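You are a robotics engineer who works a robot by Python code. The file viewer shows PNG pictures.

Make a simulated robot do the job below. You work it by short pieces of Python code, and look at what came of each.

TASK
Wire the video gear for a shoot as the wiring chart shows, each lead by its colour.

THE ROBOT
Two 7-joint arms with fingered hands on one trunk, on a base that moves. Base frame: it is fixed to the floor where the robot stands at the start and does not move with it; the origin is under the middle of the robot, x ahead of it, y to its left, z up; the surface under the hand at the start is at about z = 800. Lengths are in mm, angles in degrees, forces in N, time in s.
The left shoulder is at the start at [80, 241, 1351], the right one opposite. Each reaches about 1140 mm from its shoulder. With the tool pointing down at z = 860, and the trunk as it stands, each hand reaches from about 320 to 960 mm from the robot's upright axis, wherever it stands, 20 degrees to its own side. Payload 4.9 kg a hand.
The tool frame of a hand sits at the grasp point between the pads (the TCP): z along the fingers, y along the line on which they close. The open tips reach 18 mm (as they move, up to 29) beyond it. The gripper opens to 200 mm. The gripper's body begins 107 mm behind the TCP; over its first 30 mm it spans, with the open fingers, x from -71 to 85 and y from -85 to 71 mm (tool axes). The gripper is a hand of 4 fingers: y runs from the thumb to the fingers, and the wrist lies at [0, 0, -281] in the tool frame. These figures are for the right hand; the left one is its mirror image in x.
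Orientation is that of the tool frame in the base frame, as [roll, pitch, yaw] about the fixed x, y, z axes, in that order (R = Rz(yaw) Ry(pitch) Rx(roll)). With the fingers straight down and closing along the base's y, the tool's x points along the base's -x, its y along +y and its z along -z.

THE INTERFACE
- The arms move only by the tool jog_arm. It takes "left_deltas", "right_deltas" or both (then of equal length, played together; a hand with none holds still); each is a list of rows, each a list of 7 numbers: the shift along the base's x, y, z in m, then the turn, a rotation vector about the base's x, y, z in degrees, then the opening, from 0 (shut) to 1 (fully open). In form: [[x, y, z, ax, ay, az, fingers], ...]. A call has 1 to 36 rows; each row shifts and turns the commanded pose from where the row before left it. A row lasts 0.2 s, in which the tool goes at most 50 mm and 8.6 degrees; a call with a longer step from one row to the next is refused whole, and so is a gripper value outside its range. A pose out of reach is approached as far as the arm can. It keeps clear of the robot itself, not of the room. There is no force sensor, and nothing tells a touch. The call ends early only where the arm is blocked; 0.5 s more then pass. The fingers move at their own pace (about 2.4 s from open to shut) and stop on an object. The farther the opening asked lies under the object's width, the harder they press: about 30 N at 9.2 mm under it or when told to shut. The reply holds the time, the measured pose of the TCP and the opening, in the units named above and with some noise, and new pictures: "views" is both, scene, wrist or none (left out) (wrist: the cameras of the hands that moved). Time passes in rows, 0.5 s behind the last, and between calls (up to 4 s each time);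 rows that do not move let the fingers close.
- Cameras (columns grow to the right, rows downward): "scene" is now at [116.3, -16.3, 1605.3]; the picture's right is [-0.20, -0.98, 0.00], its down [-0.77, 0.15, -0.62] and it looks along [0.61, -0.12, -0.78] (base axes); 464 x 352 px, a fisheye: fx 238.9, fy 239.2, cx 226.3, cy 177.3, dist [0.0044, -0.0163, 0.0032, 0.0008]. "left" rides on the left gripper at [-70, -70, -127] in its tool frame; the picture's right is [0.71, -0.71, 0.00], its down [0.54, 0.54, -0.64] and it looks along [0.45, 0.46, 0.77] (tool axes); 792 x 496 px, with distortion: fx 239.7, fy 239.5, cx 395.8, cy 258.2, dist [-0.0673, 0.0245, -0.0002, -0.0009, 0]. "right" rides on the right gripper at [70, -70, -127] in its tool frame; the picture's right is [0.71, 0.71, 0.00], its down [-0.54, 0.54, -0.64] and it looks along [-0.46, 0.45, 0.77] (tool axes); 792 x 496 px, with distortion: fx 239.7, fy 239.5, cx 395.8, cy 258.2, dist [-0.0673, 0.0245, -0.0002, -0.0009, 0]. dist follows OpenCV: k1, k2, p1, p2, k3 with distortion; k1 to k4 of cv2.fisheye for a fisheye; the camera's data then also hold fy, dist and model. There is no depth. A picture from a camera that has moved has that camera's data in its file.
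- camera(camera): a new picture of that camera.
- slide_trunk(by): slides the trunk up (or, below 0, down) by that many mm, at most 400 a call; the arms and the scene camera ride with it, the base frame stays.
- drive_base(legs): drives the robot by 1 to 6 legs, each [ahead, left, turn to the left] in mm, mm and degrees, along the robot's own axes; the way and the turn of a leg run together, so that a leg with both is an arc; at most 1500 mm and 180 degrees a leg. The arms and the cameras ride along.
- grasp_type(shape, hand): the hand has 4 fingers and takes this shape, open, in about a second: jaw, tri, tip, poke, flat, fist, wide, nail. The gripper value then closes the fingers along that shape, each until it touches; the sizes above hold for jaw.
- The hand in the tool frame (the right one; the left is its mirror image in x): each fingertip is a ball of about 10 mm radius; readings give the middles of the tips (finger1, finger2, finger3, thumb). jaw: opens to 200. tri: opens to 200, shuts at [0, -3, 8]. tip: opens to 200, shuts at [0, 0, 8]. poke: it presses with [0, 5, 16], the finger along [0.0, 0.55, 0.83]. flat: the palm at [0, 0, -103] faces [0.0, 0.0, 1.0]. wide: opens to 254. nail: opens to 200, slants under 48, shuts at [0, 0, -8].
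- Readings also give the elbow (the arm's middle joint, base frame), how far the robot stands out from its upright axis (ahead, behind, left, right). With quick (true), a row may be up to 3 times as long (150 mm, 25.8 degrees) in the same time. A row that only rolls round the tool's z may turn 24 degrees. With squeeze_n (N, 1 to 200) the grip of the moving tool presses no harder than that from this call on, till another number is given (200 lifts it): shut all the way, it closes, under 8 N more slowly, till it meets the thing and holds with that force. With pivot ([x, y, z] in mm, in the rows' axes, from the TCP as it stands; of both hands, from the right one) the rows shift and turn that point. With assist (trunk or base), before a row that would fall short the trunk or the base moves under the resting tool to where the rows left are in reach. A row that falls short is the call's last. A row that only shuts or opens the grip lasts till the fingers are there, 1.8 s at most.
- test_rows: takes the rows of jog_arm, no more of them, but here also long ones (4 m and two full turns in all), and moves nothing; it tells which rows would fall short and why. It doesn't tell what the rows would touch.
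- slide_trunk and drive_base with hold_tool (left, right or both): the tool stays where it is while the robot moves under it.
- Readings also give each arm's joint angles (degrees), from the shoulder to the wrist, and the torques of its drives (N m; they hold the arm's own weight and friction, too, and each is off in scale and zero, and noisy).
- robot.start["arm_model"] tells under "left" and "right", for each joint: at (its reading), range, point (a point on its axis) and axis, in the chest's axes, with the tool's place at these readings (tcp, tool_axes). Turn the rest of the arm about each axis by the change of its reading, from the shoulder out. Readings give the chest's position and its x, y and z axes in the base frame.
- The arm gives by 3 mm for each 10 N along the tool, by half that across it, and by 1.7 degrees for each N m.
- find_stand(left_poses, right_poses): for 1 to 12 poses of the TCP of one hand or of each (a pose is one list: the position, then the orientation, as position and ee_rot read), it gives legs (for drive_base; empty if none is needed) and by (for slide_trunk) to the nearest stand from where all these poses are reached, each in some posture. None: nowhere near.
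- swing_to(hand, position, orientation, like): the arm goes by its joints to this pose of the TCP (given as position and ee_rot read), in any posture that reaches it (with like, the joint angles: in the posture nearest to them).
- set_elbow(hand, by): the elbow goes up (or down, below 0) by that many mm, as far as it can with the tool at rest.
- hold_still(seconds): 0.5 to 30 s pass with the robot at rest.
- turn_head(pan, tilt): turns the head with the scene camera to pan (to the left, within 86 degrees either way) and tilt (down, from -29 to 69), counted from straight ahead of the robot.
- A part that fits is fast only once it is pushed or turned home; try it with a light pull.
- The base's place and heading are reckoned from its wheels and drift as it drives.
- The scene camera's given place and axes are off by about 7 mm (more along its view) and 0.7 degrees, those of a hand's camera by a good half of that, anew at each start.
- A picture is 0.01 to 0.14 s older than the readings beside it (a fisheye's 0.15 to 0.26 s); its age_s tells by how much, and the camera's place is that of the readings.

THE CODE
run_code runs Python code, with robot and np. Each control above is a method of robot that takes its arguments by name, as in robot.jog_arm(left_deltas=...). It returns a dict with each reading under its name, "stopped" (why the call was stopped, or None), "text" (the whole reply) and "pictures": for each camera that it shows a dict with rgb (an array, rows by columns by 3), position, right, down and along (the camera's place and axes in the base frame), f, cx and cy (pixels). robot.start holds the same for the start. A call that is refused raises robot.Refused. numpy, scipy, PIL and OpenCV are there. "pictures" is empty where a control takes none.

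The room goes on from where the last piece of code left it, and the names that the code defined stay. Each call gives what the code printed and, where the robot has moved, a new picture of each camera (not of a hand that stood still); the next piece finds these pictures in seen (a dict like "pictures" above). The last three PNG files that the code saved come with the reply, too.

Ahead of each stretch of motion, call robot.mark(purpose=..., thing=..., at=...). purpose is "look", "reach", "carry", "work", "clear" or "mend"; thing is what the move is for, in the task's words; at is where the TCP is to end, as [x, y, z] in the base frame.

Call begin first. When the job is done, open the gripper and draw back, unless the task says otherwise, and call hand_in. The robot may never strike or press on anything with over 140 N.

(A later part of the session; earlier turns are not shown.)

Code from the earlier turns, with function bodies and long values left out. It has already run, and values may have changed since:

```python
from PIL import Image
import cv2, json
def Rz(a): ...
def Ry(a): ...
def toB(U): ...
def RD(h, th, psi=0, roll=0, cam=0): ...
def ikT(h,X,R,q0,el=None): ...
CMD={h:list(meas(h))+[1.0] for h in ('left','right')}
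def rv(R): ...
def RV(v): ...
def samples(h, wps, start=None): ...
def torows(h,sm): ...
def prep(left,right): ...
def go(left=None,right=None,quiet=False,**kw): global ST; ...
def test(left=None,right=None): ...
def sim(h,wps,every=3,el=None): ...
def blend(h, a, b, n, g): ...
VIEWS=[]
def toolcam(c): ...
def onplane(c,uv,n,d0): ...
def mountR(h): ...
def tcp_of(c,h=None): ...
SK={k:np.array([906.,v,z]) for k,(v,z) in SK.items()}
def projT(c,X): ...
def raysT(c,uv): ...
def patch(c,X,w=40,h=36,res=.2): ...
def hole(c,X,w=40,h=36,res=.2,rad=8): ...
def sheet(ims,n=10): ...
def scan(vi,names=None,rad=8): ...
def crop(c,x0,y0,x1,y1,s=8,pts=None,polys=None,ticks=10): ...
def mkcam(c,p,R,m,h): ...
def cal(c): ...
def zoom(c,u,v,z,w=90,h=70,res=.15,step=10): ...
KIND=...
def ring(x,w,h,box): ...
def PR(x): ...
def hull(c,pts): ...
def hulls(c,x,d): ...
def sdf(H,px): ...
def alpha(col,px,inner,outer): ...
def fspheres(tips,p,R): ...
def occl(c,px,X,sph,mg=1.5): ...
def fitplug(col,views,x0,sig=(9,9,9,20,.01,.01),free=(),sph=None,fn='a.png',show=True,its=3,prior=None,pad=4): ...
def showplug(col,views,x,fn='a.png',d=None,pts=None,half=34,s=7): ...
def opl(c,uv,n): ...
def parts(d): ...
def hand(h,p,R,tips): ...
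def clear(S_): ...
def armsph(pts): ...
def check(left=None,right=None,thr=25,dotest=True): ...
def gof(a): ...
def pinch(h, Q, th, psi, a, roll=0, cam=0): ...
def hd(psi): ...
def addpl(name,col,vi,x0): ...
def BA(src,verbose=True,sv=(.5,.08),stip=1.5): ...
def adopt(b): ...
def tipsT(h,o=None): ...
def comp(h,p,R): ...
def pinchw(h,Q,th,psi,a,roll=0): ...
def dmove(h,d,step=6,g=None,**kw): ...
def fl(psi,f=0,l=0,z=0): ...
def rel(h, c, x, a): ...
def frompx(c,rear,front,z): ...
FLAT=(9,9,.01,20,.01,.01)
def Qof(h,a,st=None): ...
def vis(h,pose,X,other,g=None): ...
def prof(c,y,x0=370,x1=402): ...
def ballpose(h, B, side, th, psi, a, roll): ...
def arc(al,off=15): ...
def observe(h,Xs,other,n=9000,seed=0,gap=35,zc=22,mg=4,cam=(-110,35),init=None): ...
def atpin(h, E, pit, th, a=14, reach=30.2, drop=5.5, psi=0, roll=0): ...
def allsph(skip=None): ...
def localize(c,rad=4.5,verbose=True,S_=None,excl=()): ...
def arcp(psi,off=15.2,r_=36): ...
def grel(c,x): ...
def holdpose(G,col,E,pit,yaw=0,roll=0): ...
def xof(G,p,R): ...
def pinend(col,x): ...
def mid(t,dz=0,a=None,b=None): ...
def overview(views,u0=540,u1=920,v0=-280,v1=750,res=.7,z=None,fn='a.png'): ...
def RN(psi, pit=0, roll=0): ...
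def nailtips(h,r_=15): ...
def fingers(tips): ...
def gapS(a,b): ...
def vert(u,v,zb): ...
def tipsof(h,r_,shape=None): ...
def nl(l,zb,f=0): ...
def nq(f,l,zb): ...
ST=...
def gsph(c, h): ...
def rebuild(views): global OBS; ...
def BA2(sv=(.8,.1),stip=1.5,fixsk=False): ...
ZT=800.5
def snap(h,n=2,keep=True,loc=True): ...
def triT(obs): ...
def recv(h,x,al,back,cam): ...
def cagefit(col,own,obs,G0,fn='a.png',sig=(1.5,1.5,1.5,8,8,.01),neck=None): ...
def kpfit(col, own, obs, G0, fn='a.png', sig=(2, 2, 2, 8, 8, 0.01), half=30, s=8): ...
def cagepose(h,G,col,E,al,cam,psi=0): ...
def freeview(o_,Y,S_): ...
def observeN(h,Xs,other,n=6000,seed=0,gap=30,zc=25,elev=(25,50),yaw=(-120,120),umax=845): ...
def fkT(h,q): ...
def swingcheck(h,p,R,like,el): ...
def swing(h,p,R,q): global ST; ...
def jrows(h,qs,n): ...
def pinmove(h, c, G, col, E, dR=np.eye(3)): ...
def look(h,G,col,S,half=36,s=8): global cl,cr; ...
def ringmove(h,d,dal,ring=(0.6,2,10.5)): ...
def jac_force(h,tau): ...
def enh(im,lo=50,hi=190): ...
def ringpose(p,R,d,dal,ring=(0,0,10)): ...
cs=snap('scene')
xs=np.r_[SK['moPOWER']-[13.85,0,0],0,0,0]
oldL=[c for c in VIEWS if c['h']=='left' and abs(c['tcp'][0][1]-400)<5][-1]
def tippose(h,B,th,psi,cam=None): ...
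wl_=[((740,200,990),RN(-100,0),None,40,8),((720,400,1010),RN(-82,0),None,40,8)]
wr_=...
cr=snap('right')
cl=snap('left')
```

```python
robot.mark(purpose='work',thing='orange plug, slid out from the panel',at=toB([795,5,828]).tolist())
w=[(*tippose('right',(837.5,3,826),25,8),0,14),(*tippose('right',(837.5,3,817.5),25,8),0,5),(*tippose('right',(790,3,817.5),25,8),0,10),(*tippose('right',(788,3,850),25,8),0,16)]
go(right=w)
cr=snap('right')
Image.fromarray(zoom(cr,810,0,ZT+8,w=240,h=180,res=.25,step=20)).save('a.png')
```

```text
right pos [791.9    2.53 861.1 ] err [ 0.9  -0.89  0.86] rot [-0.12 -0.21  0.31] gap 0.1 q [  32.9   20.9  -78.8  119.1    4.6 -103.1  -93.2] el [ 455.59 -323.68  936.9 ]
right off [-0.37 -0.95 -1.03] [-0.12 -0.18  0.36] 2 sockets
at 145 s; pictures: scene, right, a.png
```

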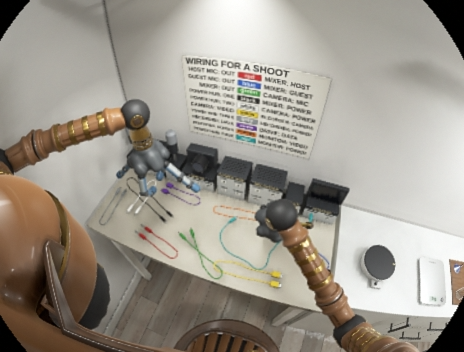

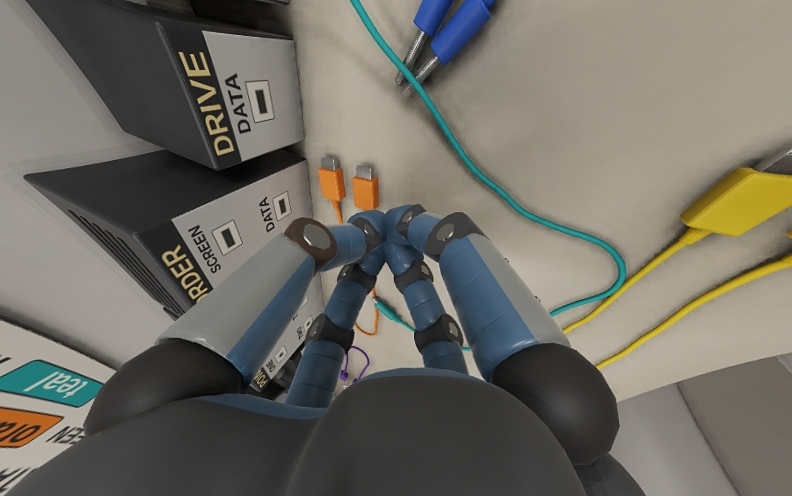

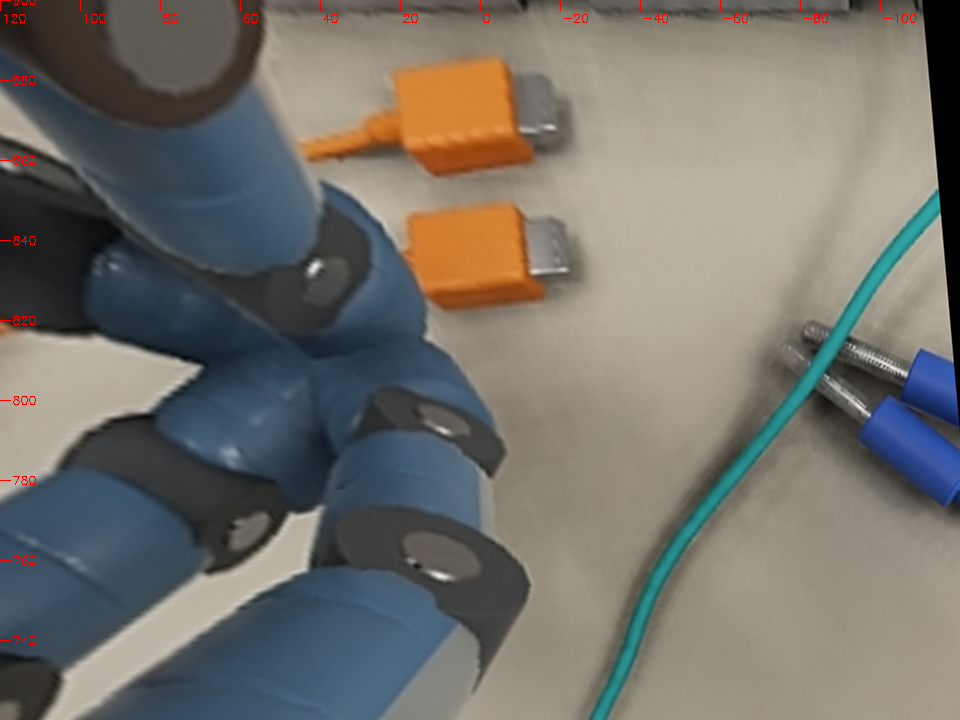

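```python
xB=fitplug('orange',[cr],np.array([837.5,2,ZT+5.25,-84,0,0]),fn='b.png');xA=fitplug('orange',[cr],np.array([873.5,6,ZT+5.25,-83,0,0]),show=False);print(xB,xA)
Rv=RD('right',0,7,0,90);C=xB[:2]+fl(7,-6.5,-1.0)[:2];print(C)
for sx,sy in((1,1),(1,-1)): print(C+fl(7,24*sx,24*sy)[:2])
w=[(vert(*C,838),Rv,.24,12,6),(vert(*C,820),Rv,None,12),(vert(*C,809.5),Rv,None,6)]
w2=[(vert(*(C+[-10,-1]),809.5),Rv,.2,5),(vert(*(C+[-52,-4]),809.5),Rv,.2,11),(vert(*(C+[-49,-4]),850),Rv,.24,15)]
check(right=w+w2)
```

```text
[837.59   5.78 804.72 -83.38  -0.     0.  ] [874.3    8.13 803.4  -81.47  -0.     0.  ]
[831.26   3.99]
[852.15  30.74]
[858.  -16.9]
{'hands': (191.9, 0.0), ('right', 'rec'): (15.2, 8.0, 79.0), ('right', 'drive'): (4.5, 8.0, 66.0), ('right', 'table'): (-2.1, 14.0, 0.0)}
right qmin [  -9.   19.  -66.   93.    4. -115. -108.    0.] qmax [  22.   35.  -24.  115.   35. -106.  -84.    0.] end [  19.   35.  -66.  104.   35. -115.  -84.    0.]
19 rows: every row is in reach
right
at 145 s; pictures: scene, b.png
```

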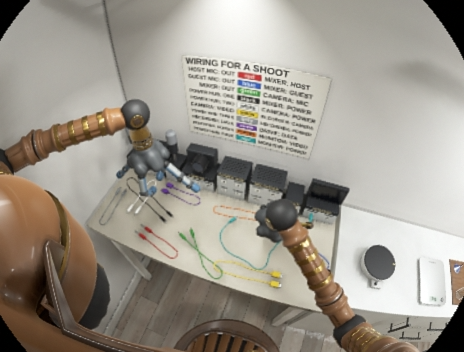

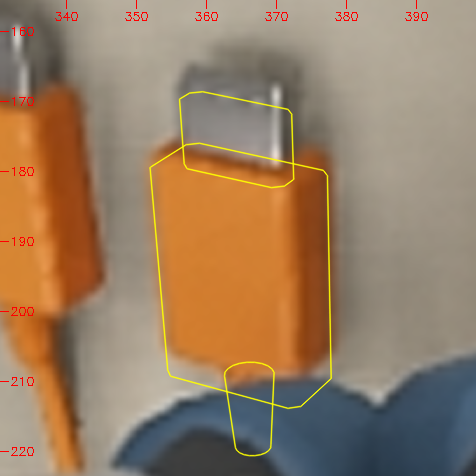

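```python
C=np.array([830.5,0.5])
w=[(vert(*(C+[-15,0]),845),RD('right',8,7,0,90),.24,12,6),(vert(*C,832),Rv,.24,10,4),(vert(*C,820),Rv,None,12),(vert(*C,809.5),Rv,None,6)]
w2=[(vert(*(C+[-10,-1]),809.5),Rv,.2,5),(vert(*(C+[-52,-4]),809.5),Rv,.2,11),(vert(*(C+[-49,-4]),812),Rv,.24,15),(vert(*(C+[-49,-4]),860),Rv,.24,25)]
robot.mark(purpose='work',thing='orange plug, slid out from the panel',at=toB([780,-4,818]).tolist())
go(right=w+w2)
cr=snap('right')
Image.fromarray(zoom(cr,810,0,ZT+8,w=240,h=180,res=.25,step=20)).save('a.png')
```

```text
right pos [784.9   -2.71 867.5 ] err [ 3.4   0.79 -0.5 ] rot [-0.18 -0.24  0.2 ] gap 47.7 q [  20.7   36.5  -67.8  105.7   37.2 -115.7  -81.9] el [ 566.82 -328.43 1001.7 ]
right off [ 2.13 -1.36 -2.04] [-0.25 -0.26  0.19] 4 sockets
at 149 s; pictures: scene, right, a.png
```

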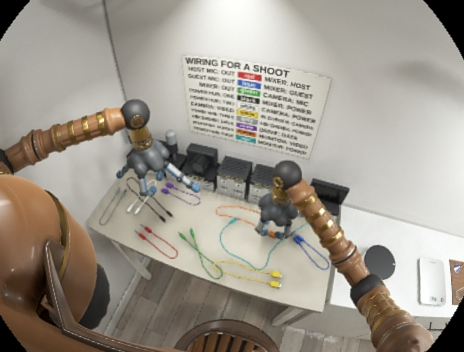

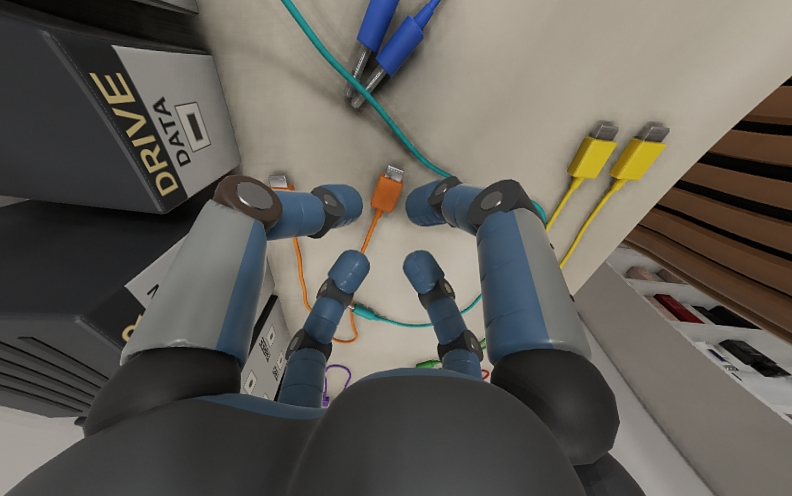

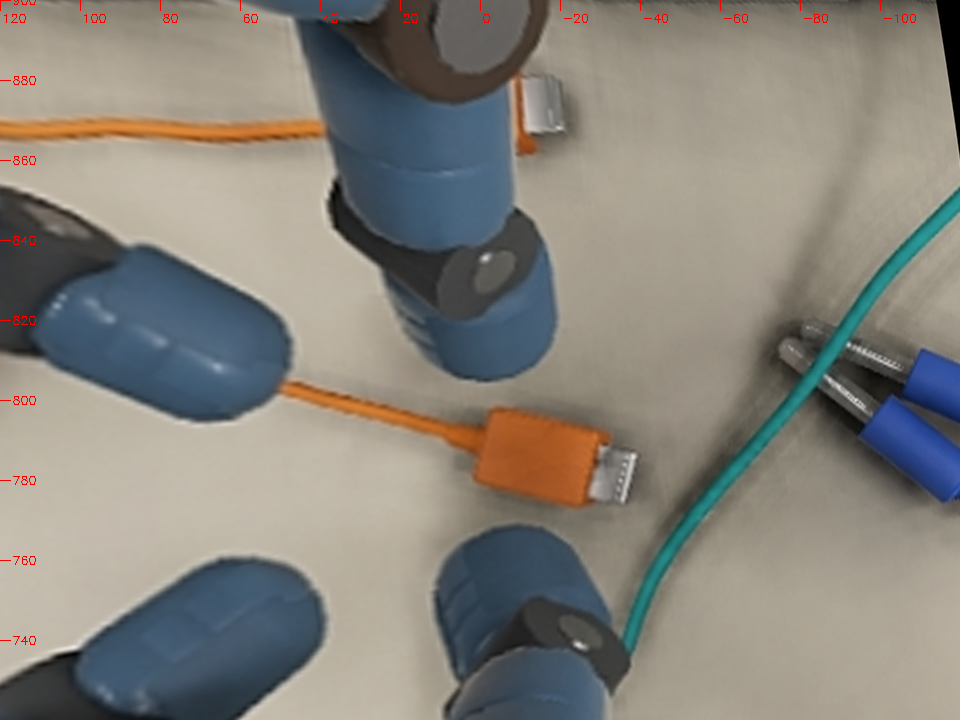

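```python
print(FLAT)
xB=fitplug('orange',[cr],np.array([786,-15,ZT+5.25,-103,0,0]),sig=FLAT,fn='b.png');print(xB)
GN={'dc':-2.8,'mini':-2.8,'jack':-2.,'hdmi':-3.,'usb':-3.}
def giverG(col): return (np.array([4.8-13.85,0,GN[KIND[col]]]),np.diag([1.,-1,-1]))
def giverpose(G,H,psi,pit=-15):
    Rp=Rz(psi)@Ry(-pit);R=Rp@G[1].T;return np.array(H,float)-R@G[0],R
for H,psi in [((740,-60,980),20),((740,-60,980),35),((760,0,980),25),((760,0,980),40),((760,100,980),30),((760,100,980),45),((760,200,980),35),((760,200,980),50)]:
    x=np.r_[H,psi,-15,0];pr,Rr=recv('right',x,15,20.5,90);pg,Rg=giverpose(giverG('orange'),H,psi)
    print(H,psi)
    for back in (0,110):
        for el in (980,1100):
            q,e,pts=ikT('right',pr-back*Rr[:,2],Rr,[72,42,-134,118,-44,-68,-48],el);print('   R',back,q.round(),round(e,1),'el',pts[3].round(),'wr',pts[5].round())
    q,e,pts=ikT('left',pg,Rg,ST['left_joint angles'],1280);print('   L',q.round(),round(e,1),'el',pts[3].round())
```

```text
(9, 9, 0.01, 20, 0.01, 0.01)
[ 786.2   -12.76  805.75 -104.16    0.     -0.  ]
(740, -60, 980) 20
   R 0 [  62.   56. -147.  133.  -65.  -75.  -37.] 4.3 el [ 478. -563. 1075.] wr [ 466. -158.  984.]
   R 0 [  58.   58. -147.  133.  -64.  -78.  -36.] 4.1 el [ 499. -559. 1087.] wr [ 465. -159.  984.]
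   R 110 [  32.   61. -147.  142.  -53. -115.  -38.] 84.4 el [ 618. -446. 1103.] wr [ 384. -109. 1040.]
   R 110 [  32.   61. -147.  142.  -53. -115.  -38.] 84.4 el [ 618. -446. 1104.] wr [ 384. -109. 1040.]
   L [ 25.  81. -96. 105.  95. -84.  10.] 0.0 el [ 713.  368. 1277.]
(740, -60, 980) 35
   R 0 [  93.   50. -147.  132.  -70.  -27.  -39.] 0.6 el [ 293. -585. 1040.] wr [ 499. -229.  982.]
   R 0 [  75.   60. -146.  132.  -72.  -46.  -29.] 0.0 el [ 406. -616. 1100.] wr [ 498. -229.  982.]
   R 110 [ 107.   62. -147.  138.  -86.  -10.  -18.] 59.1 el [ 200. -631. 1113.] wr [ 469. -329. 1018.]
   R 110 [ 107.   62. -147.  139.  -86.  -10.  -18.] 59.1 el [ 200. -631. 1113.] wr [ 468. -330. 1018.]
   L [ 28.  81. -97. 108.  93. -80.  25.] 0.0 el [ 706.  388. 1277.]
(760, 0, 980) 25
   R 0 [  83.   39. -146.  130.  -64.  -47.  -52.] 0.0 el [ 346. -513.  983.] wr [ 493. -125.  982.]
   R 0 [  47.   60. -141.  130.  -59.  -79.  -33.] 0.0 el [ 563. -516. 1099.] wr [ 493. -125.  982.]
   R 110 [  41.   60. -147.  139.  -57.  -97.  -39.] 55.1 el [ 587. -488. 1101.] wr [ 414. -120. 1021.]
   R 110 [  40.   61. -147.  139.  -57.  -97.  -38.] 55.1 el [ 589. -487. 1102.] wr [ 414. -120. 1021.]
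   L [ 33.  81. -96. 107.  95. -84.   9.] 0.0 el [ 690.  422. 1277.]
(760, 0, 980) 40
   R 0 [  99.   39. -144.  129.  -48.  -15.  -67.] 0.0 el [ 277. -515.  981.] wr [ 534. -190.  982.]
   R 0 [  64.   60. -140.  129.  -67.  -47.  -29.] 0.0 el [ 479. -583. 1100.] wr [ 534. -190.  982.]
   R 110 [  94.   59. -147.  136.  -76.  -20.  -29.] 34.2 el [ 287. -628. 1091.] wr [ 487. -275. 1002.]
   R 110 [  93.   59. -147.  136.  -76.  -21.  -29.] 34.2 el [ 290. -629. 1094.] wr [ 486. -275. 1003.]
   L [ 36.  81. -97. 110.  93. -80.  24.] 0.0 el [ 680.  441. 1277.]
(760, 100, 980) 30
   R 0 [  58.   38. -134.  124.  -60.  -55.  -52.] 0.0 el [ 450. -459.  980.] wr [504. -48. 982.]
   R 0 [  31.   59. -134.  124.  -52.  -82.  -33.] 0.0 el [ 625. -427. 1099.] wr [504. -48. 982.]
   R 110 [  38.   56. -147.  133.  -63.  -88.  -38.] 4.4 el [ 581. -465. 1075.] wr [411. -98. 984.]
   R 110 [  35.   58. -147.  133.  -62.  -91.  -36.] 4.2 el [ 600. -453. 1087.] wr [410. -99. 984.]
   L [ 46.  81. -97. 112.  94. -85.   6.] 0.0 el [ 635.  505. 1277.]
(760, 100, 980) 45
   R 0 [  72.   38. -134.  124.  -53.  -26.  -57.] 0.0 el [ 395. -493.  980.] wr [ 551. -109.  982.]
   R 0 [  45.   59. -134.  124.  -60.  -53.  -30.] 0.0 el [ 572. -506. 1100.] wr [ 551. -109.  982.]
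   R 110 [  70.   57. -147.  133.  -71.  -41.  -34.] 5.6 el [ 433. -588. 1077.] wr [ 479. -186.  985.]
   R 110 [  67.   58. -147.  133.  -71.  -44.  -32.] 5.4 el [ 452. -587. 1087.] wr [ 479. -186.  985.]
   L [ 48.  81. -98. 114.  93. -81.  21.] 0.0 el [ 621.  521. 1277.]
(760, 200, 980) 35
   R 0 [  37.   36. -120.  117.  -56.  -57.  -51.] 0.0 el [ 512. -384.  980.] wr [518.  31. 982.]
   R 0 [  17.   59. -126.  117.  -47.  -79.  -32.] 0.0 el [ 654. -343. 1099.] wr [518.  31. 982.]
   R 110 [  52.   38. -141.  128.  -64.  -62.  -51.] 0.0 el [ 465. -446.  980.] wr [428. -32. 982.]
   R 110 [  20.   60. -138.  128.  -54.  -92.  -33.] 0.0 el [ 649. -363. 1099.] wr [428. -32. 982.]
   L [ 58.  81. -98. 113.  94. -86.   1.] 0.0 el [ 568.  570. 1278.]
(760, 200, 980) 50
   R 0 [  50.   37. -121.  117.  -50.  -31.  -55.] 0.0 el [ 479. -431.  980.] wr [570. -26. 982.]
   R 0 [  30.   59. -126.  117.  -54.  -54.  -30.] 0.0 el [ 628. -420. 1099.] wr [570. -26. 982.]
   R 110 [  78.   38. -143.  128.  -56.  -24.  -58.] 0.0 el [ 368. -504.  981.] wr [ 500. -110.  982.]
   R 110 [  44.   60. -140.  128.  -63.  -55.  -31.] 0.0 el [ 577. -501. 1099.] wr [ 500. -110.  982.]
   L [ 61.  82. -98. 116.  93. -83.  15.] 0.0 el [ 551.  583. 1278.]
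at 149 s; pictures: b.png
```

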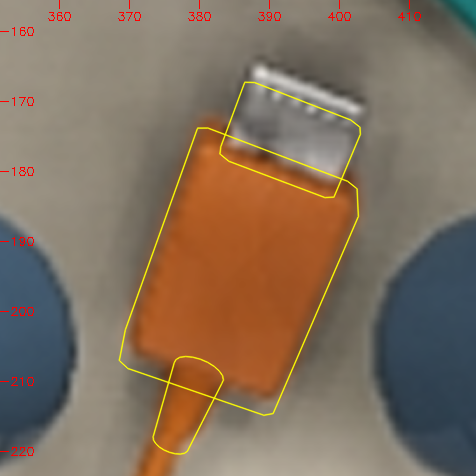

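```python
xB=np.array([786,-14.3,ZT+5.25,-103.5,0,0])
def pickpose(x,z,s=4.8): return np.r_[x[:2]+hd(x[3])[:2]*(13.85-s),z],RN(x[3])
pk,Rk=pickpose(xB,845)
wr_=[((770,-60,915),RD('right',22,10,0,90),.3,35,8),((750,-240,960),RD('right',62,15,0,90),.4,40,8)]
wl_=[(None,None,None)]*2+[((750,150,980),RN(-95),.16,45,8),(pk+[0,10,45],Rk,.16,35),(pk,Rk,.16,22)]
check(left=wl_,right=wr_)
```

```text
{'hands': (43.0, 14.0)}
left qmin [  20.   88. -120.  105.   80.  -86. -128.    0.] qmax [  83.   90.  -97.  128.   84.  -62. -106.    0.] end [  20.   90. -120.  105.   81.  -62. -106.    0.]
right qmin [  28.   37. -135.  114.   -5. -113.  -94.    0.] qmax [107.  53. -75. 145.  35. -49. -81.   0.] end [ 107.   53. -135.  145.   -5.  -49.  -89.    0.]
17 rows: every row is in reach
left 
at 149 s; pictures: scene
```

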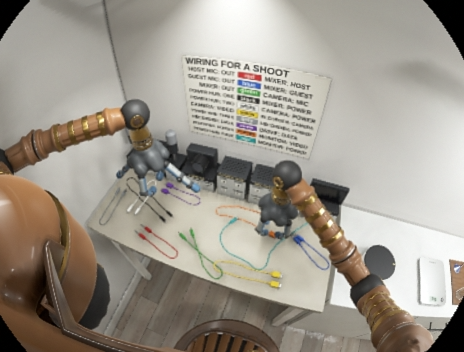

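```python
wr_=[((780,-60,915),RD('right',22,10,0,90),.3,35,8),((790,-235,965),RD('right',62,12,0,90),.4,40,8)]
check(left=wl_,right=wr_,dotest=False)
robot.mark(purpose='reach',thing='orange plug',at=toB(pickpose(xB,802)[0]).tolist())
go(left=wl_,right=wr_)
cl=snap('left')
x=fitplug('orange',[cl],xB,sig=FLAT,fn='b.png');print(x)
Image.fromarray(zoom(cl,790,-20,ZT+5,w=400,h=220,res=.35,step=20)).save('a.png')
```

```text
{'hands': (28.6, 14.0)}
left qmin [  20.   88. -120.  105.   80.  -86. -128.    0.] qmax [  83.   90.  -97.  128.   84.  -62. -106.    0.] end [  20.   90. -120.  105.   81.  -62. -106.    0.]
right qmin [  28.   37. -130.  113.   -1. -113.  -98.    0.] qmax [107.  43. -75. 142.  34. -54. -82.   0.] end [ 107.   43. -130.  142.   -1.  -54.  -98.    0.]
left pos [785.3  -21.69 847.8 ] err [1.42 1.41 2.8 ] rot [-0.02 -0.1  -0.2 ] gap 31.4 q [  27.6   73.2 -105.2  106.3   69.   -80.7 -110.8] el [ 689.86  375.93 1212.5 ]
right pos [ 791.67 -235.23  963.9 ] err [ 1.67 -0.23 -1.1 ] rot [-0.02  0.05  0.09] gap 79.0 q [  94.1   55.  -129.3  142.1   -9.   -56.   -77.7] el [ 297.1  -618.51 1072.9 ]
left off [0.87 2.45 4.9 ] [-0.07 -0.09 -0.3 ] 2 sockets
[ 784.    -12.62  805.75 -104.97   -0.     -0.  ]
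at 153 s; pictures: scene, right, left, b.png, a.png
```

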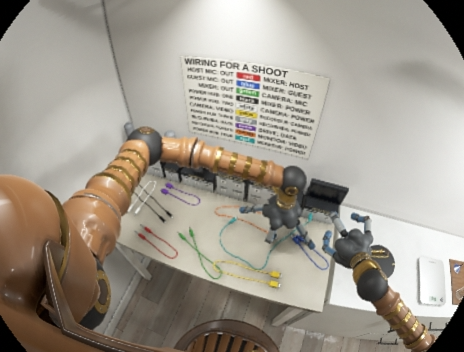

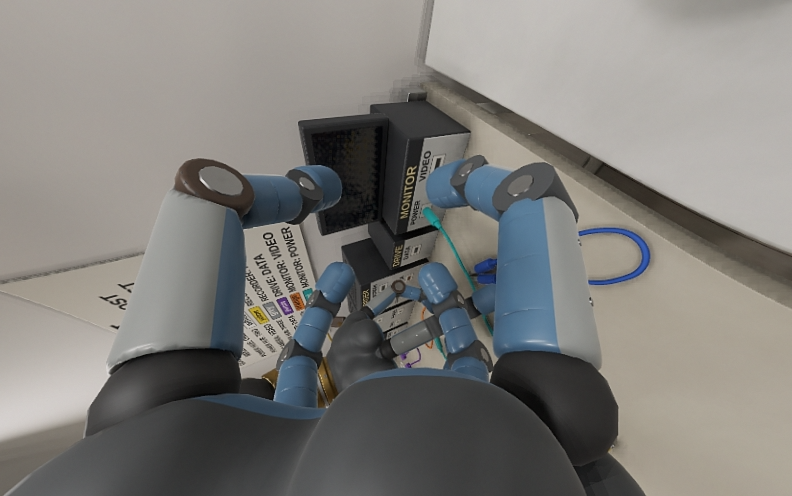

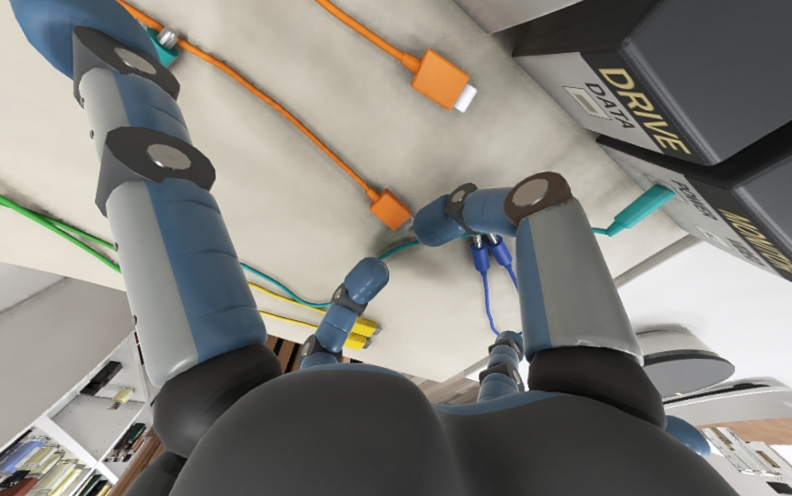

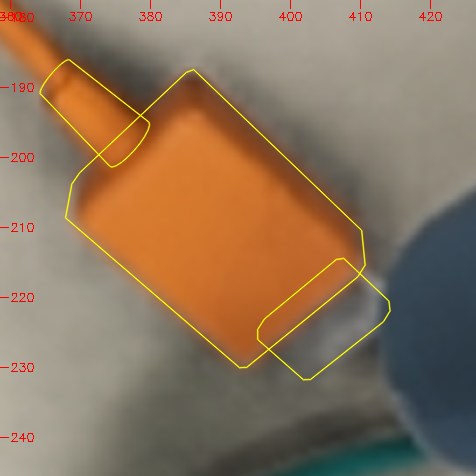

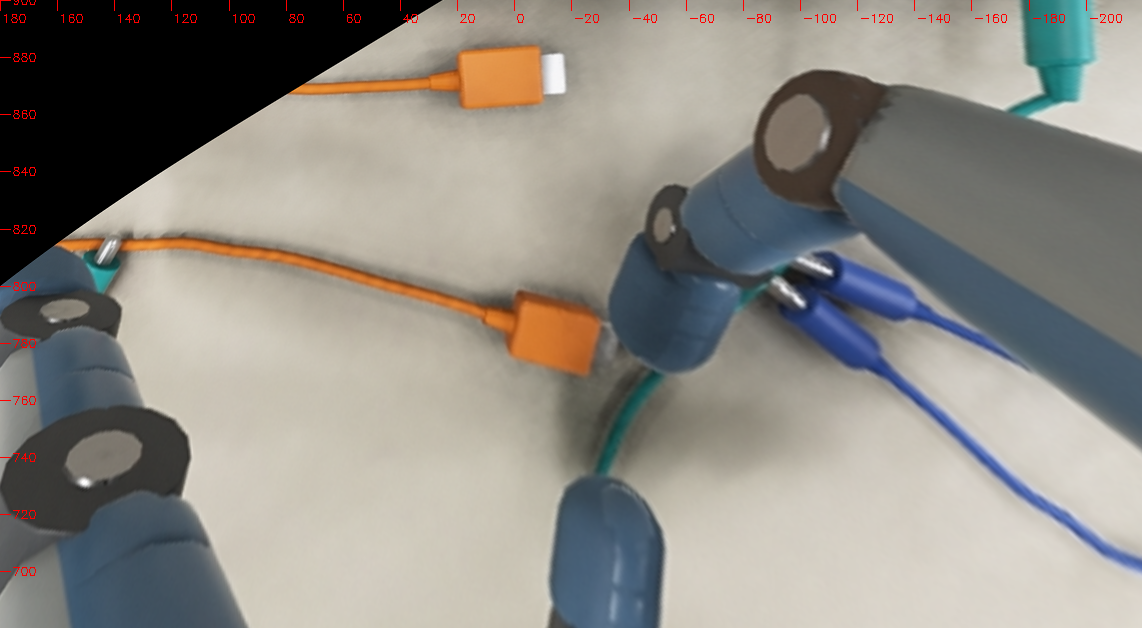

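```python
def pick(h,c,x,zoff=None,lift=32,s=4.8,lat=0):
    pk,Rk=pickpose(x,801.7,s);off=c['off'].copy();off[2]=(off[2]+c['rd'][0][2]-c['cmd'][0][2])/2 if zoff is None else zoff
    pk=pk+fl(x[3],0,lat)-off;Rk=RV(-rv(c['tcp'][1]@c['cmd'][1].T))@Rk
    go(**{h:[(pk+[0,0,14],Rk,None,16),(pk,Rk,None,5)]});print(ST[h+'_fingertips'])
    go(**{h:[(None,None,0)]},squeeze_n=5,quiet=True);print('shut',ST[h+'_finger_gap'],ST[h+'_fingertips'])
    go(**{h:[(pk+[0,0,lift],None,0,8)]});print(ST[h+'_fingertips'])
pick('left',cl,x)
cl=snap('left')
Gg=giverG('orange');x0=xof(Gg,*cl['tcp'])
x=fitplug('orange',[cl],x0,sig=(3,3,1,8,8,5),fn='a.png');Gg=grel(cl,x);print(x,Gg[0],Gg[1].round(2))
```

```text
left pos [782.98 -24.25 800.8 ] err [ 2.19 -0.43  2.95] rot [-0.16 -0.07 -0.14] gap 31.4 q [  26.9   70.6 -108.5  103.    66.2  -77.4 -112.5] el [ 687.01  369.21 1189.  ]
[[-145.9, -0.7, -12.7], [0.3, 25.7, -8.1], [144.3, 0.4, -10.7], [0.0, -24.5, -8.0]]
shut 18.0 [[-145.9, -0.7, -12.7], [-0.1, 19.1, -8.2], [144.4, 0.1, -12.5], [-0.6, -17.8, -7.9]]
left pos [781.91 -23.03 831.4 ] err [1.11 0.79 1.55] rot [ 0.03 -0.12 -0.04] gap 16.0 q [  27.3   72.3 -106.5  105.6   68.   -79.7 -111.6] el [ 690.58  372.98 1200.8 ]
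[[-122.8, 0.1, 2.7], [0.7, 17.8, -7.9], [131.2, 0.2, -1.1], [-0.2, -17.0, -9.0]]
left off [-1.46  3.86  6.95] [-0.17 -0.08 -0.04] 2 sockets
[ 780.63   -9.97  838.19 -109.92   -4.61   -7.85] [-9.98  1.28 -1.41] [[ 0.99  0.08  0.09]
 [ 0.09 -0.99 -0.13]
 [ 0.08  0.14 -0.99]]
at 157 s; pictures: scene, left, a.png
```

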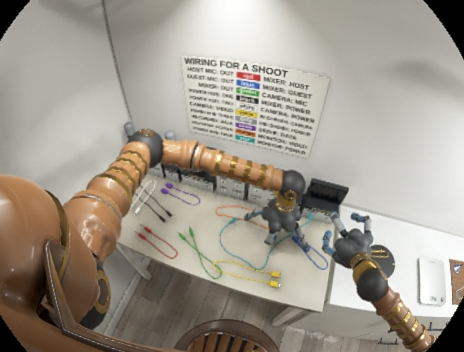

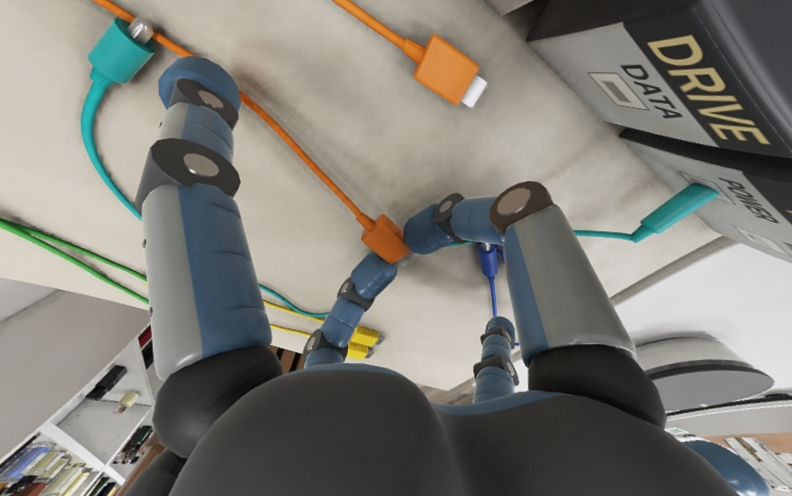

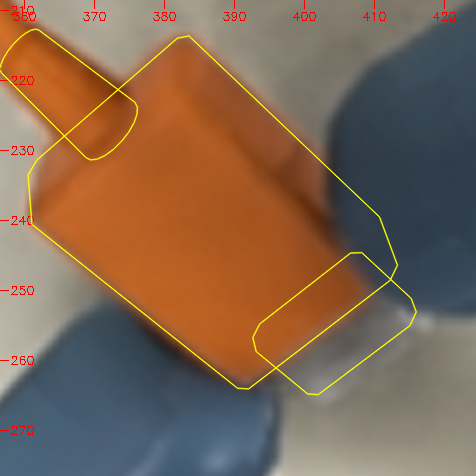

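```python
Gg=(np.array([-9.5,.5,-2.5]),np.diag([1.,-1,-1]))
H,psi=np.array([790,100,1015.]),27
pg,Rg=giverpose(Gg,H,psi);xh=np.r_[H,psi,-15,0];pr,Rr=recv('right',xh,15,20.5,90)
p=CMD['left'][0]
wl_=[(p+[0,3,30],None,0,12),((780,10,940),RN(-95),0,30),((775,50,1020),RN(-60),0,30),((790,95,1045),RN(0,-8),0,30),(pg,Rg,0,15,8)]
wr_=[(None,None,None)]*7+[((720,-130,965),RD('right',75,20,0,90),.4,25,5),(pr-105*Rr[:,2]+[0,0,-35],RD('right',86,psi,0,90),.4,25,5),(pr-70*Rr[:,2],Rr,.4,17)]
print(len(samples('left',wl_)),len(samples('right',wr_)))
check(left=wl_,right=wr_)
```

```text
23 24
{'hands': (9.0, 20.0)}
left qmin [  28.   69. -105.  105.   68. -112. -113.    0.] qmax [ 43.  71. -78. 119.  88. -81.   2.   0.] end [  43.   69.  -82.  108.   88. -103.    2.    0.]
right qmin [  38.   55. -147.  132.  -55.  -87.  -78.    0.] qmax [  94.   61. -129.  143.   -8.  -53.  -40.    3.] end [  38.   55. -136.  132.  -55.  -83.  -42.    0.]
24 rows: right hand would fall short: row 13 (row 13: joint 3 at its end (1 is at the shoulder); short by 5.0 mm and 1.0 degrees; another posture of the arm reaches the last pose; with assist the robot looks for a place from which the rows are in reach)
left
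at 157 s; pictures: scene
```

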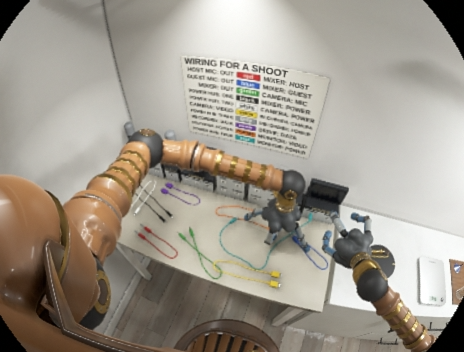

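```python
def gaps(left,right,step=1):
    sm,n=prep(left,right);out=[]
    for i in range(0,n,step):
        S_={}
        for h in CMD:
            p,R,g=sm[h][i] if h in sm else CMD[h]
            tp=np.array(ST[h+'_fingertips']) if (g<.01 and CMD[h][2]<.01) else tipsof(h,10+100*g)
            S_[h]=hand(h,p,R,tp)
        out.append((i,)+tuple(float(t) for t in gapS(S_['left'],S_['right'])))
    print([o for o in out if o[1]<30])
wr_=[(None,None,None)]*7+[((735,-100,960),RD('right',62,20,0,90),.4,25,5),(pr-100*Rr[:,2]+[0,0,-42],RD('right',80,psi,0,90),.4,25,5),(pr-70*Rr[:,2],Rr,.4,13,3)]
check(left=wl_,right=wr_);gaps(wl_,wr_)
```

```text
{'hands': (4.4, 20.0)}
left qmin [  28.   69. -105.  105.   68. -112. -113.    0.] qmax [ 43.  71. -78. 119.  88. -81.   2.   0.] end [  43.   69.  -82.  108.   88. -103.    2.    0.]
right qmin [  38.   55. -139.  132.  -55.  -85.  -78.    0.] qmax [  94.   55. -129.  145.   -8.  -56.  -42.    0.] end [  38.   55. -136.  132.  -55.  -83.  -42.    0.]
24 rows: every row is in reach
left 
[(18, 24.3, 0.0, 45.0), (19, 11.7, 0.0, 43.0), (20, 4.4, 0.0, 41.0), (21, 10.8, 0.0, 40.0), (22, 20.9, 3.0, 39.0), (23, 20.7, 5.0, 39.0)]
at 157 s; pictures: scene
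```

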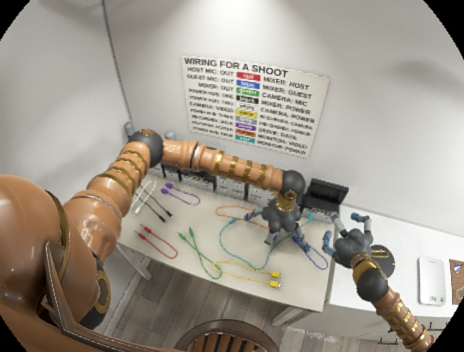

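```python
wr_=[(None,None,None)]*3+wr_
gaps(wl_,wr_)
robot.mark(purpose='carry',thing='orange plug, to the other hand',at=toB(pg).tolist())
go(left=wl_,right=wr_,squeeze_n=8)
print(ST['left_fingertips'])
cl=snap('left');cr=snap('right')
x0=xof(Gg,*cl['tcp']);print(x0)
x=fitplug('orange',[cl,cr],x0,sig=(3,3,3,8,8,8),sph=allsph('left')[:72],fn='a.png');print(x,grel(cl,x))
```

```text
[(20, 15.4, 0.0, 45.0), (21, 5.4, 0.0, 41.0), (22, 25.9, 0.0, 39.0), (23, 22.1, 0.0, 38.0), (24, 21.1, 1.0, 38.0), (25, 20.9, 3.0, 39.0), (26, 20.7, 5.0, 39.0)]
left pos [ 797.09  107.38 1011.4 ] err [-0.28  3.06  1.27] rot [-0.09  0.18 -0.1 ] gap 14.5 q [ 44.4  76.5 -87.7 108.5  93.  -95.9   2.1] el [ 639.76  490.8  1248.6 ]
right pos [ 715.22   60.94 1016.  ] err [ 0.44 -0.73 -0.72] rot [-0.18 -0.09 -0.1 ] gap 79.0 q [  64.5   37.6 -140.8  132.6  -60.9  -60.5  -57.7] el [ 425.47 -478.41  975.1 ]
[[-114.8, -1.1, 6.7], [0.4, 16.7, -7.7], [123.9, 0.3, 2.3], [-0.2, -17.0, -9.0]]
left off [-0.6   2.13  0.49] [-0.13  0.19 -0.05] 8 sockets
right off [ 0.46 -0.67 -1.42] [-0.1  -0.1  -0.15] 6 sockets
[ 789.41  102.15 1015.53   26.94  -15.23   -0.03]
[ 787.36  101.98 1017.46   23.65  -11.5     1.84] (array([-11.84,  -0.28,  -3.87]), array([[ 1.  ,  0.05, -0.07],
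       [ 0.06, -1.  ,  0.04],
       [-0.06, -0.05, -1.  ]]))
at 165 s; pictures: scene, right, left, a.png
```

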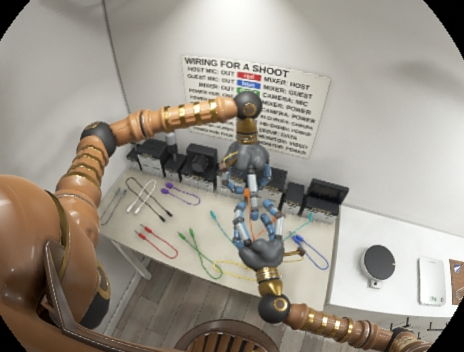

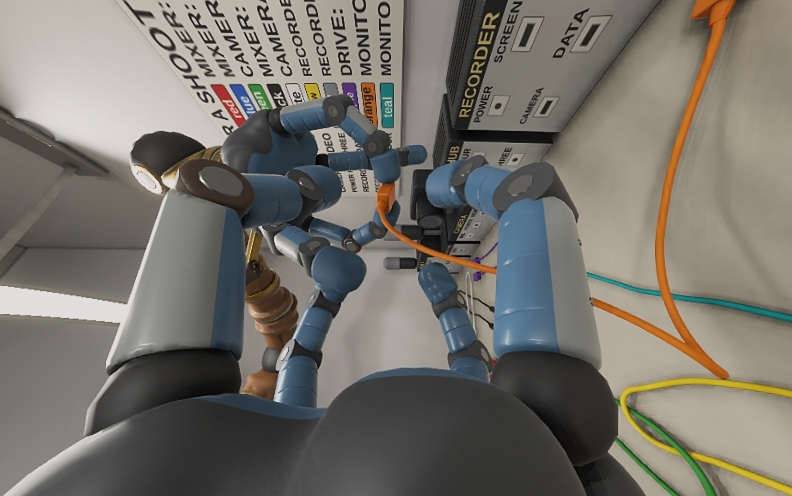

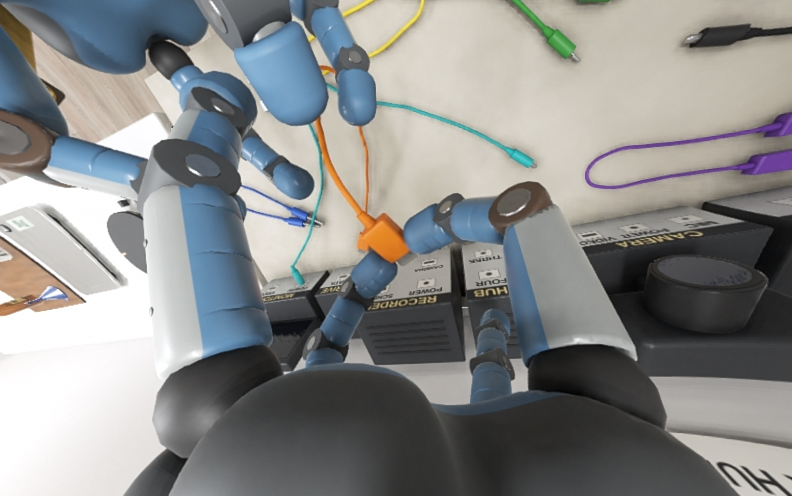

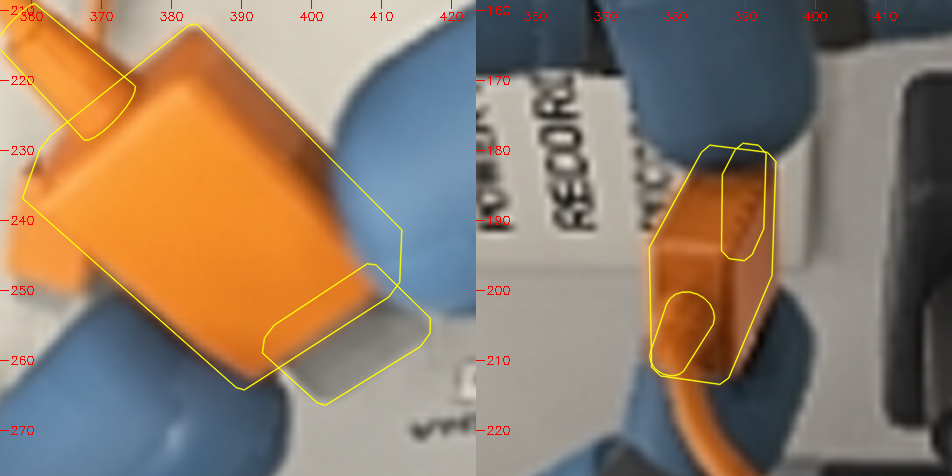

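```python
xh=np.array([787.8,102,1017.2,25.5,-13.5,0])
def approach(h,c,x,g,back=20.5,al=None,via=25):
    cam=90 if h=='right' else -90
    al=-x[4] if al is None else al
    pr,Rr=recv(h,x,al,back,cam);Rr=Rr@np.eye(3);pr=pr-c['off']
    return [(pr-via*Rr[:,2],Rr,g+.1,22),(pr,Rr,g,9)]
w=approach('right',cr,xh,.17);gaps(None,w)
robot.mark(purpose='reach',thing='orange plug, from the other hand',at=toB(w[-1][0]).tolist())
go(right=w)
cl=snap('left');cr=snap('right')
x=xof(grel(VIEWS[-4],xh),*cl['tcp']);print(x,grel(cr,x)[0],ST['right_fingertips'])
showplug('orange',[cl,cr],x,half=60,s=5);
```

```text
[(0, 18.3, 7.0, 59.0), (1, 20.2, 8.0, 62.0), (2, 18.9, 5.0, 68.0), (3, 14.5, 0.0, 72.0), (4, 6.3, 0.0, 72.0), (5, -1.8, 0.0, 72.0)]
right pos [ 776.36   95.09 1018.6 ] err [ 2.08 -1.36 -1.57] rot [-0.27  0.11  0.01] gap 33.8 q [  59.7   30.2 -128.   126.1  -54.8  -54.6  -63.8] el [ 421.96 -423.87  954.5 ]
left off [-0.58  2.48  0.59] [-0.17  0.21 -0.07] 6 sockets
right off [ 2.41 -1.92 -1.37] [-0.22  0.06  0.03] 5 sockets
[ 787.82  102.36 1017.3    25.47  -13.53   -0.03] [-0.58  2.64 13.42] [[25.4, 0.0, 7.3], [0.0, 26.7, 8.6], [-27.0, 0.1, 7.9], [-0.1, -26.6, 8.0]]
at 167 s; pictures: scene, right, a.png
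```

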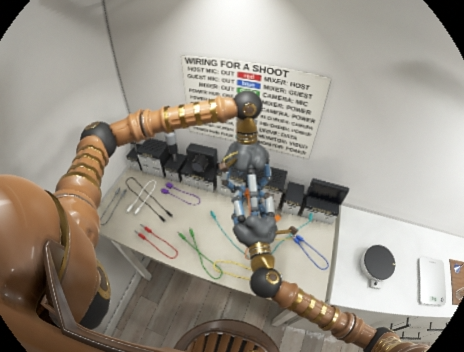

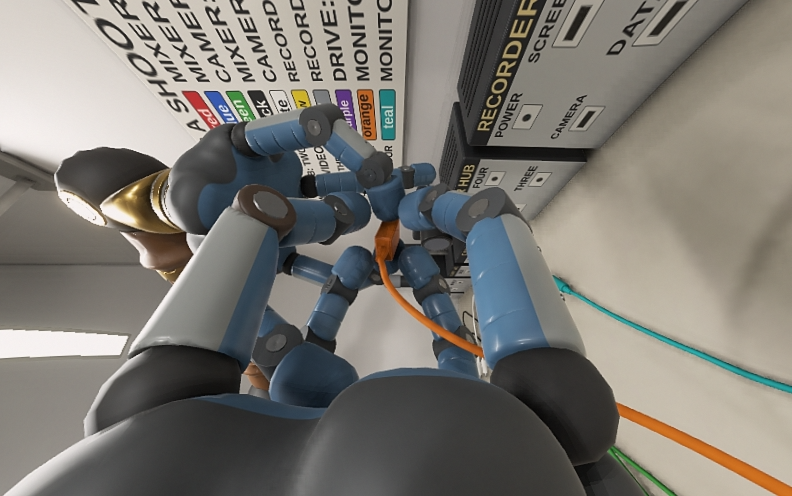

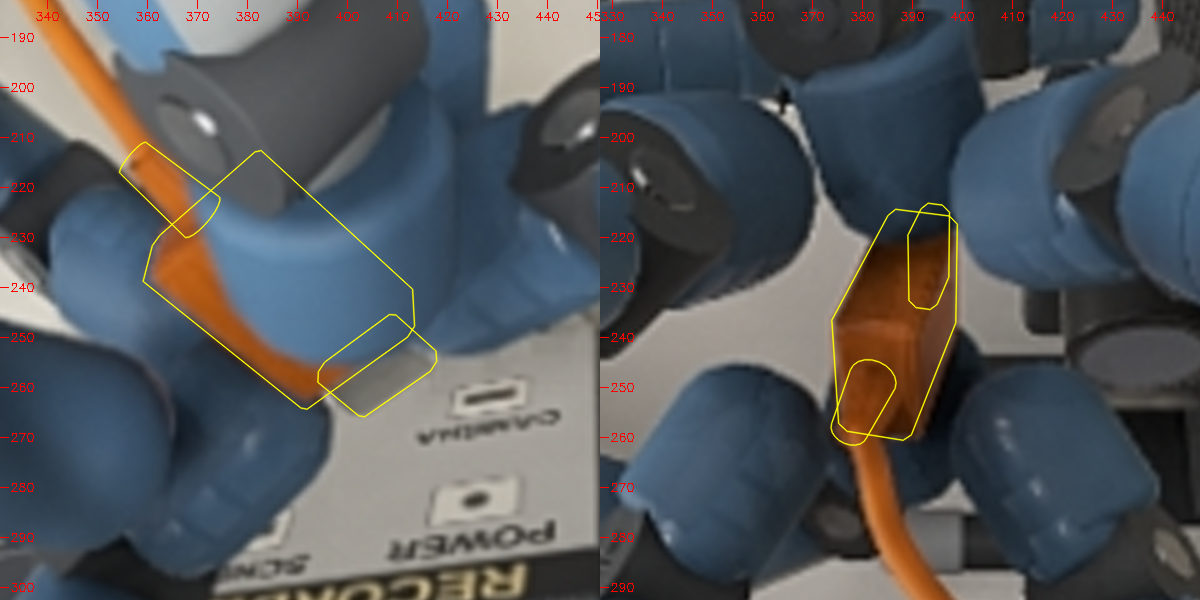

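```python
p,R,g=CMD['right']
go(right=[(p+fl(25,0,2.2,0.3),R,.135,3),(None,None,0)],squeeze_n=8)
print(ST['right_fingertips'],ST['left_fingertips'])
cl=snap('left');cr=snap('right')
showplug('orange',[cl,cr],x,half=60,s=5);
```

```text
right pos [ 776.34   96.48 1019.7 ] err [ 2.99 -1.96 -0.77] rot [-0.42  0.19  0.05] gap 17.0 q [  59.4   29.9 -127.9  126.2  -54.7  -54.9  -64.2] el [ 424.33 -421.4   950.9 ]
[[18.7, 0.3, 7.6], [-0.4, 19.1, 8.2], [-17.8, 0.2, 7.1], [0.0, -18.6, 7.9]] [[-114.8, -1.1, 6.7], [0.4, 16.7, -7.7], [124.4, -0.7, 3.8], [-0.2, -17.0, -9.0]]
left off [-0.7   2.25  1.21] [-0.15  0.18 -0.04] 7 sockets
right off [ 1.94 -1.16 -1.3 ] [-0.31  0.19  0.02] 5 sockets
at 170 s; pictures: scene, right, a.png
```

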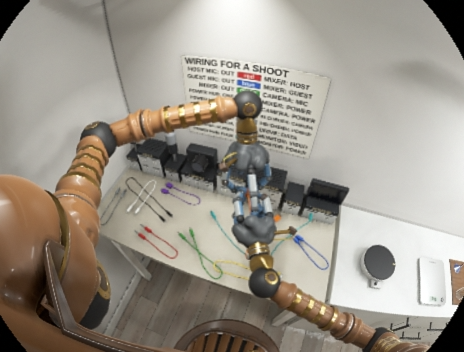

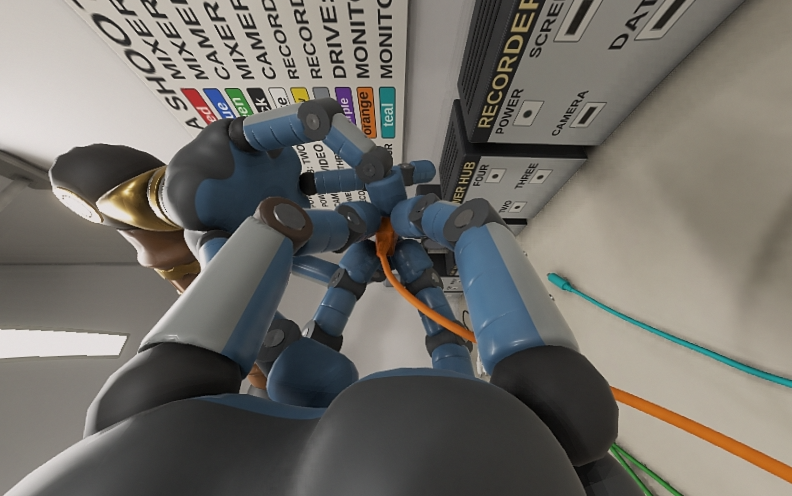

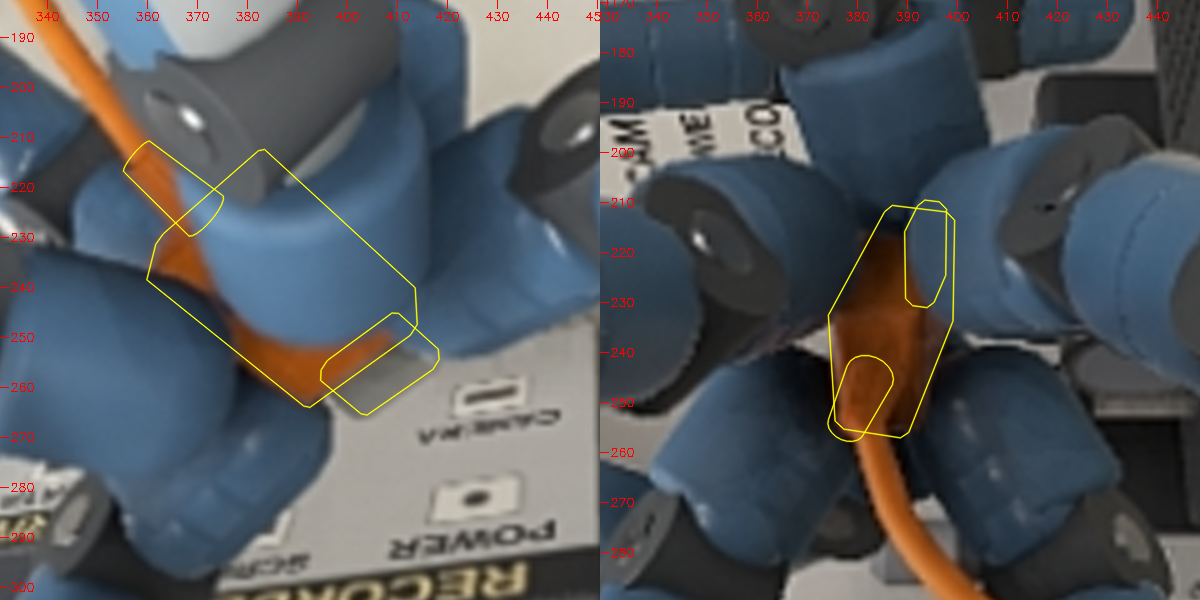

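```python
def leave(h,psi,g=.2):
    p,R,_=CMD[h]
    return [(p+fl(psi,8,0,0),R,g,45),(p+fl(psi,28,0,15),R,g,45),(p+fl(psi,38,0,55),R,g,45)]
w=leave('left',psi);check(left=w,dotest=False)
robot.mark(purpose='clear',thing='orange plug, handed over',at=toB(w[-1][0]).tolist())
go(left=w,squeeze_n=200)
print(ST['right_fingertips'])
cl=snap('left');cr=snap('right')
showplug('orange',[cl,cr],x,half=45,s=7);
```

```text
{'hands': (-5.2, 0.0)}
left qmin [  42.   76.  -88.  102.   93. -104.   -1.    0.] qmax [ 43.  76. -79. 106.  93. -96.   1.   0.] end [  42.   76.  -79.  102.   93. -104.   -1.    0.]
left pos [ 833.21  125.5  1069.4 ] err [1.98 3.93 4.27] rot [-0.14  0.27  0.  ] gap 40.1 q [ 43.3  80.9 -82.9 103.1  97.9 -99.5  -1.5] el [ 649.04  492.04 1284.  ]
[[18.7, 0.3, 7.6], [0.0, 17.9, 7.8], [-16.8, 0.5, 6.3], [0.9, -17.2, 8.3]]
left off [1.93 3.81 3.71] [-0.13  0.27 -0.07] 4 sockets
right off [ 1.85 -1.4  -0.72] [-0.24  0.1   0.1 ] 5 sockets
at 172 s; pictures: scene, left, a.png
```

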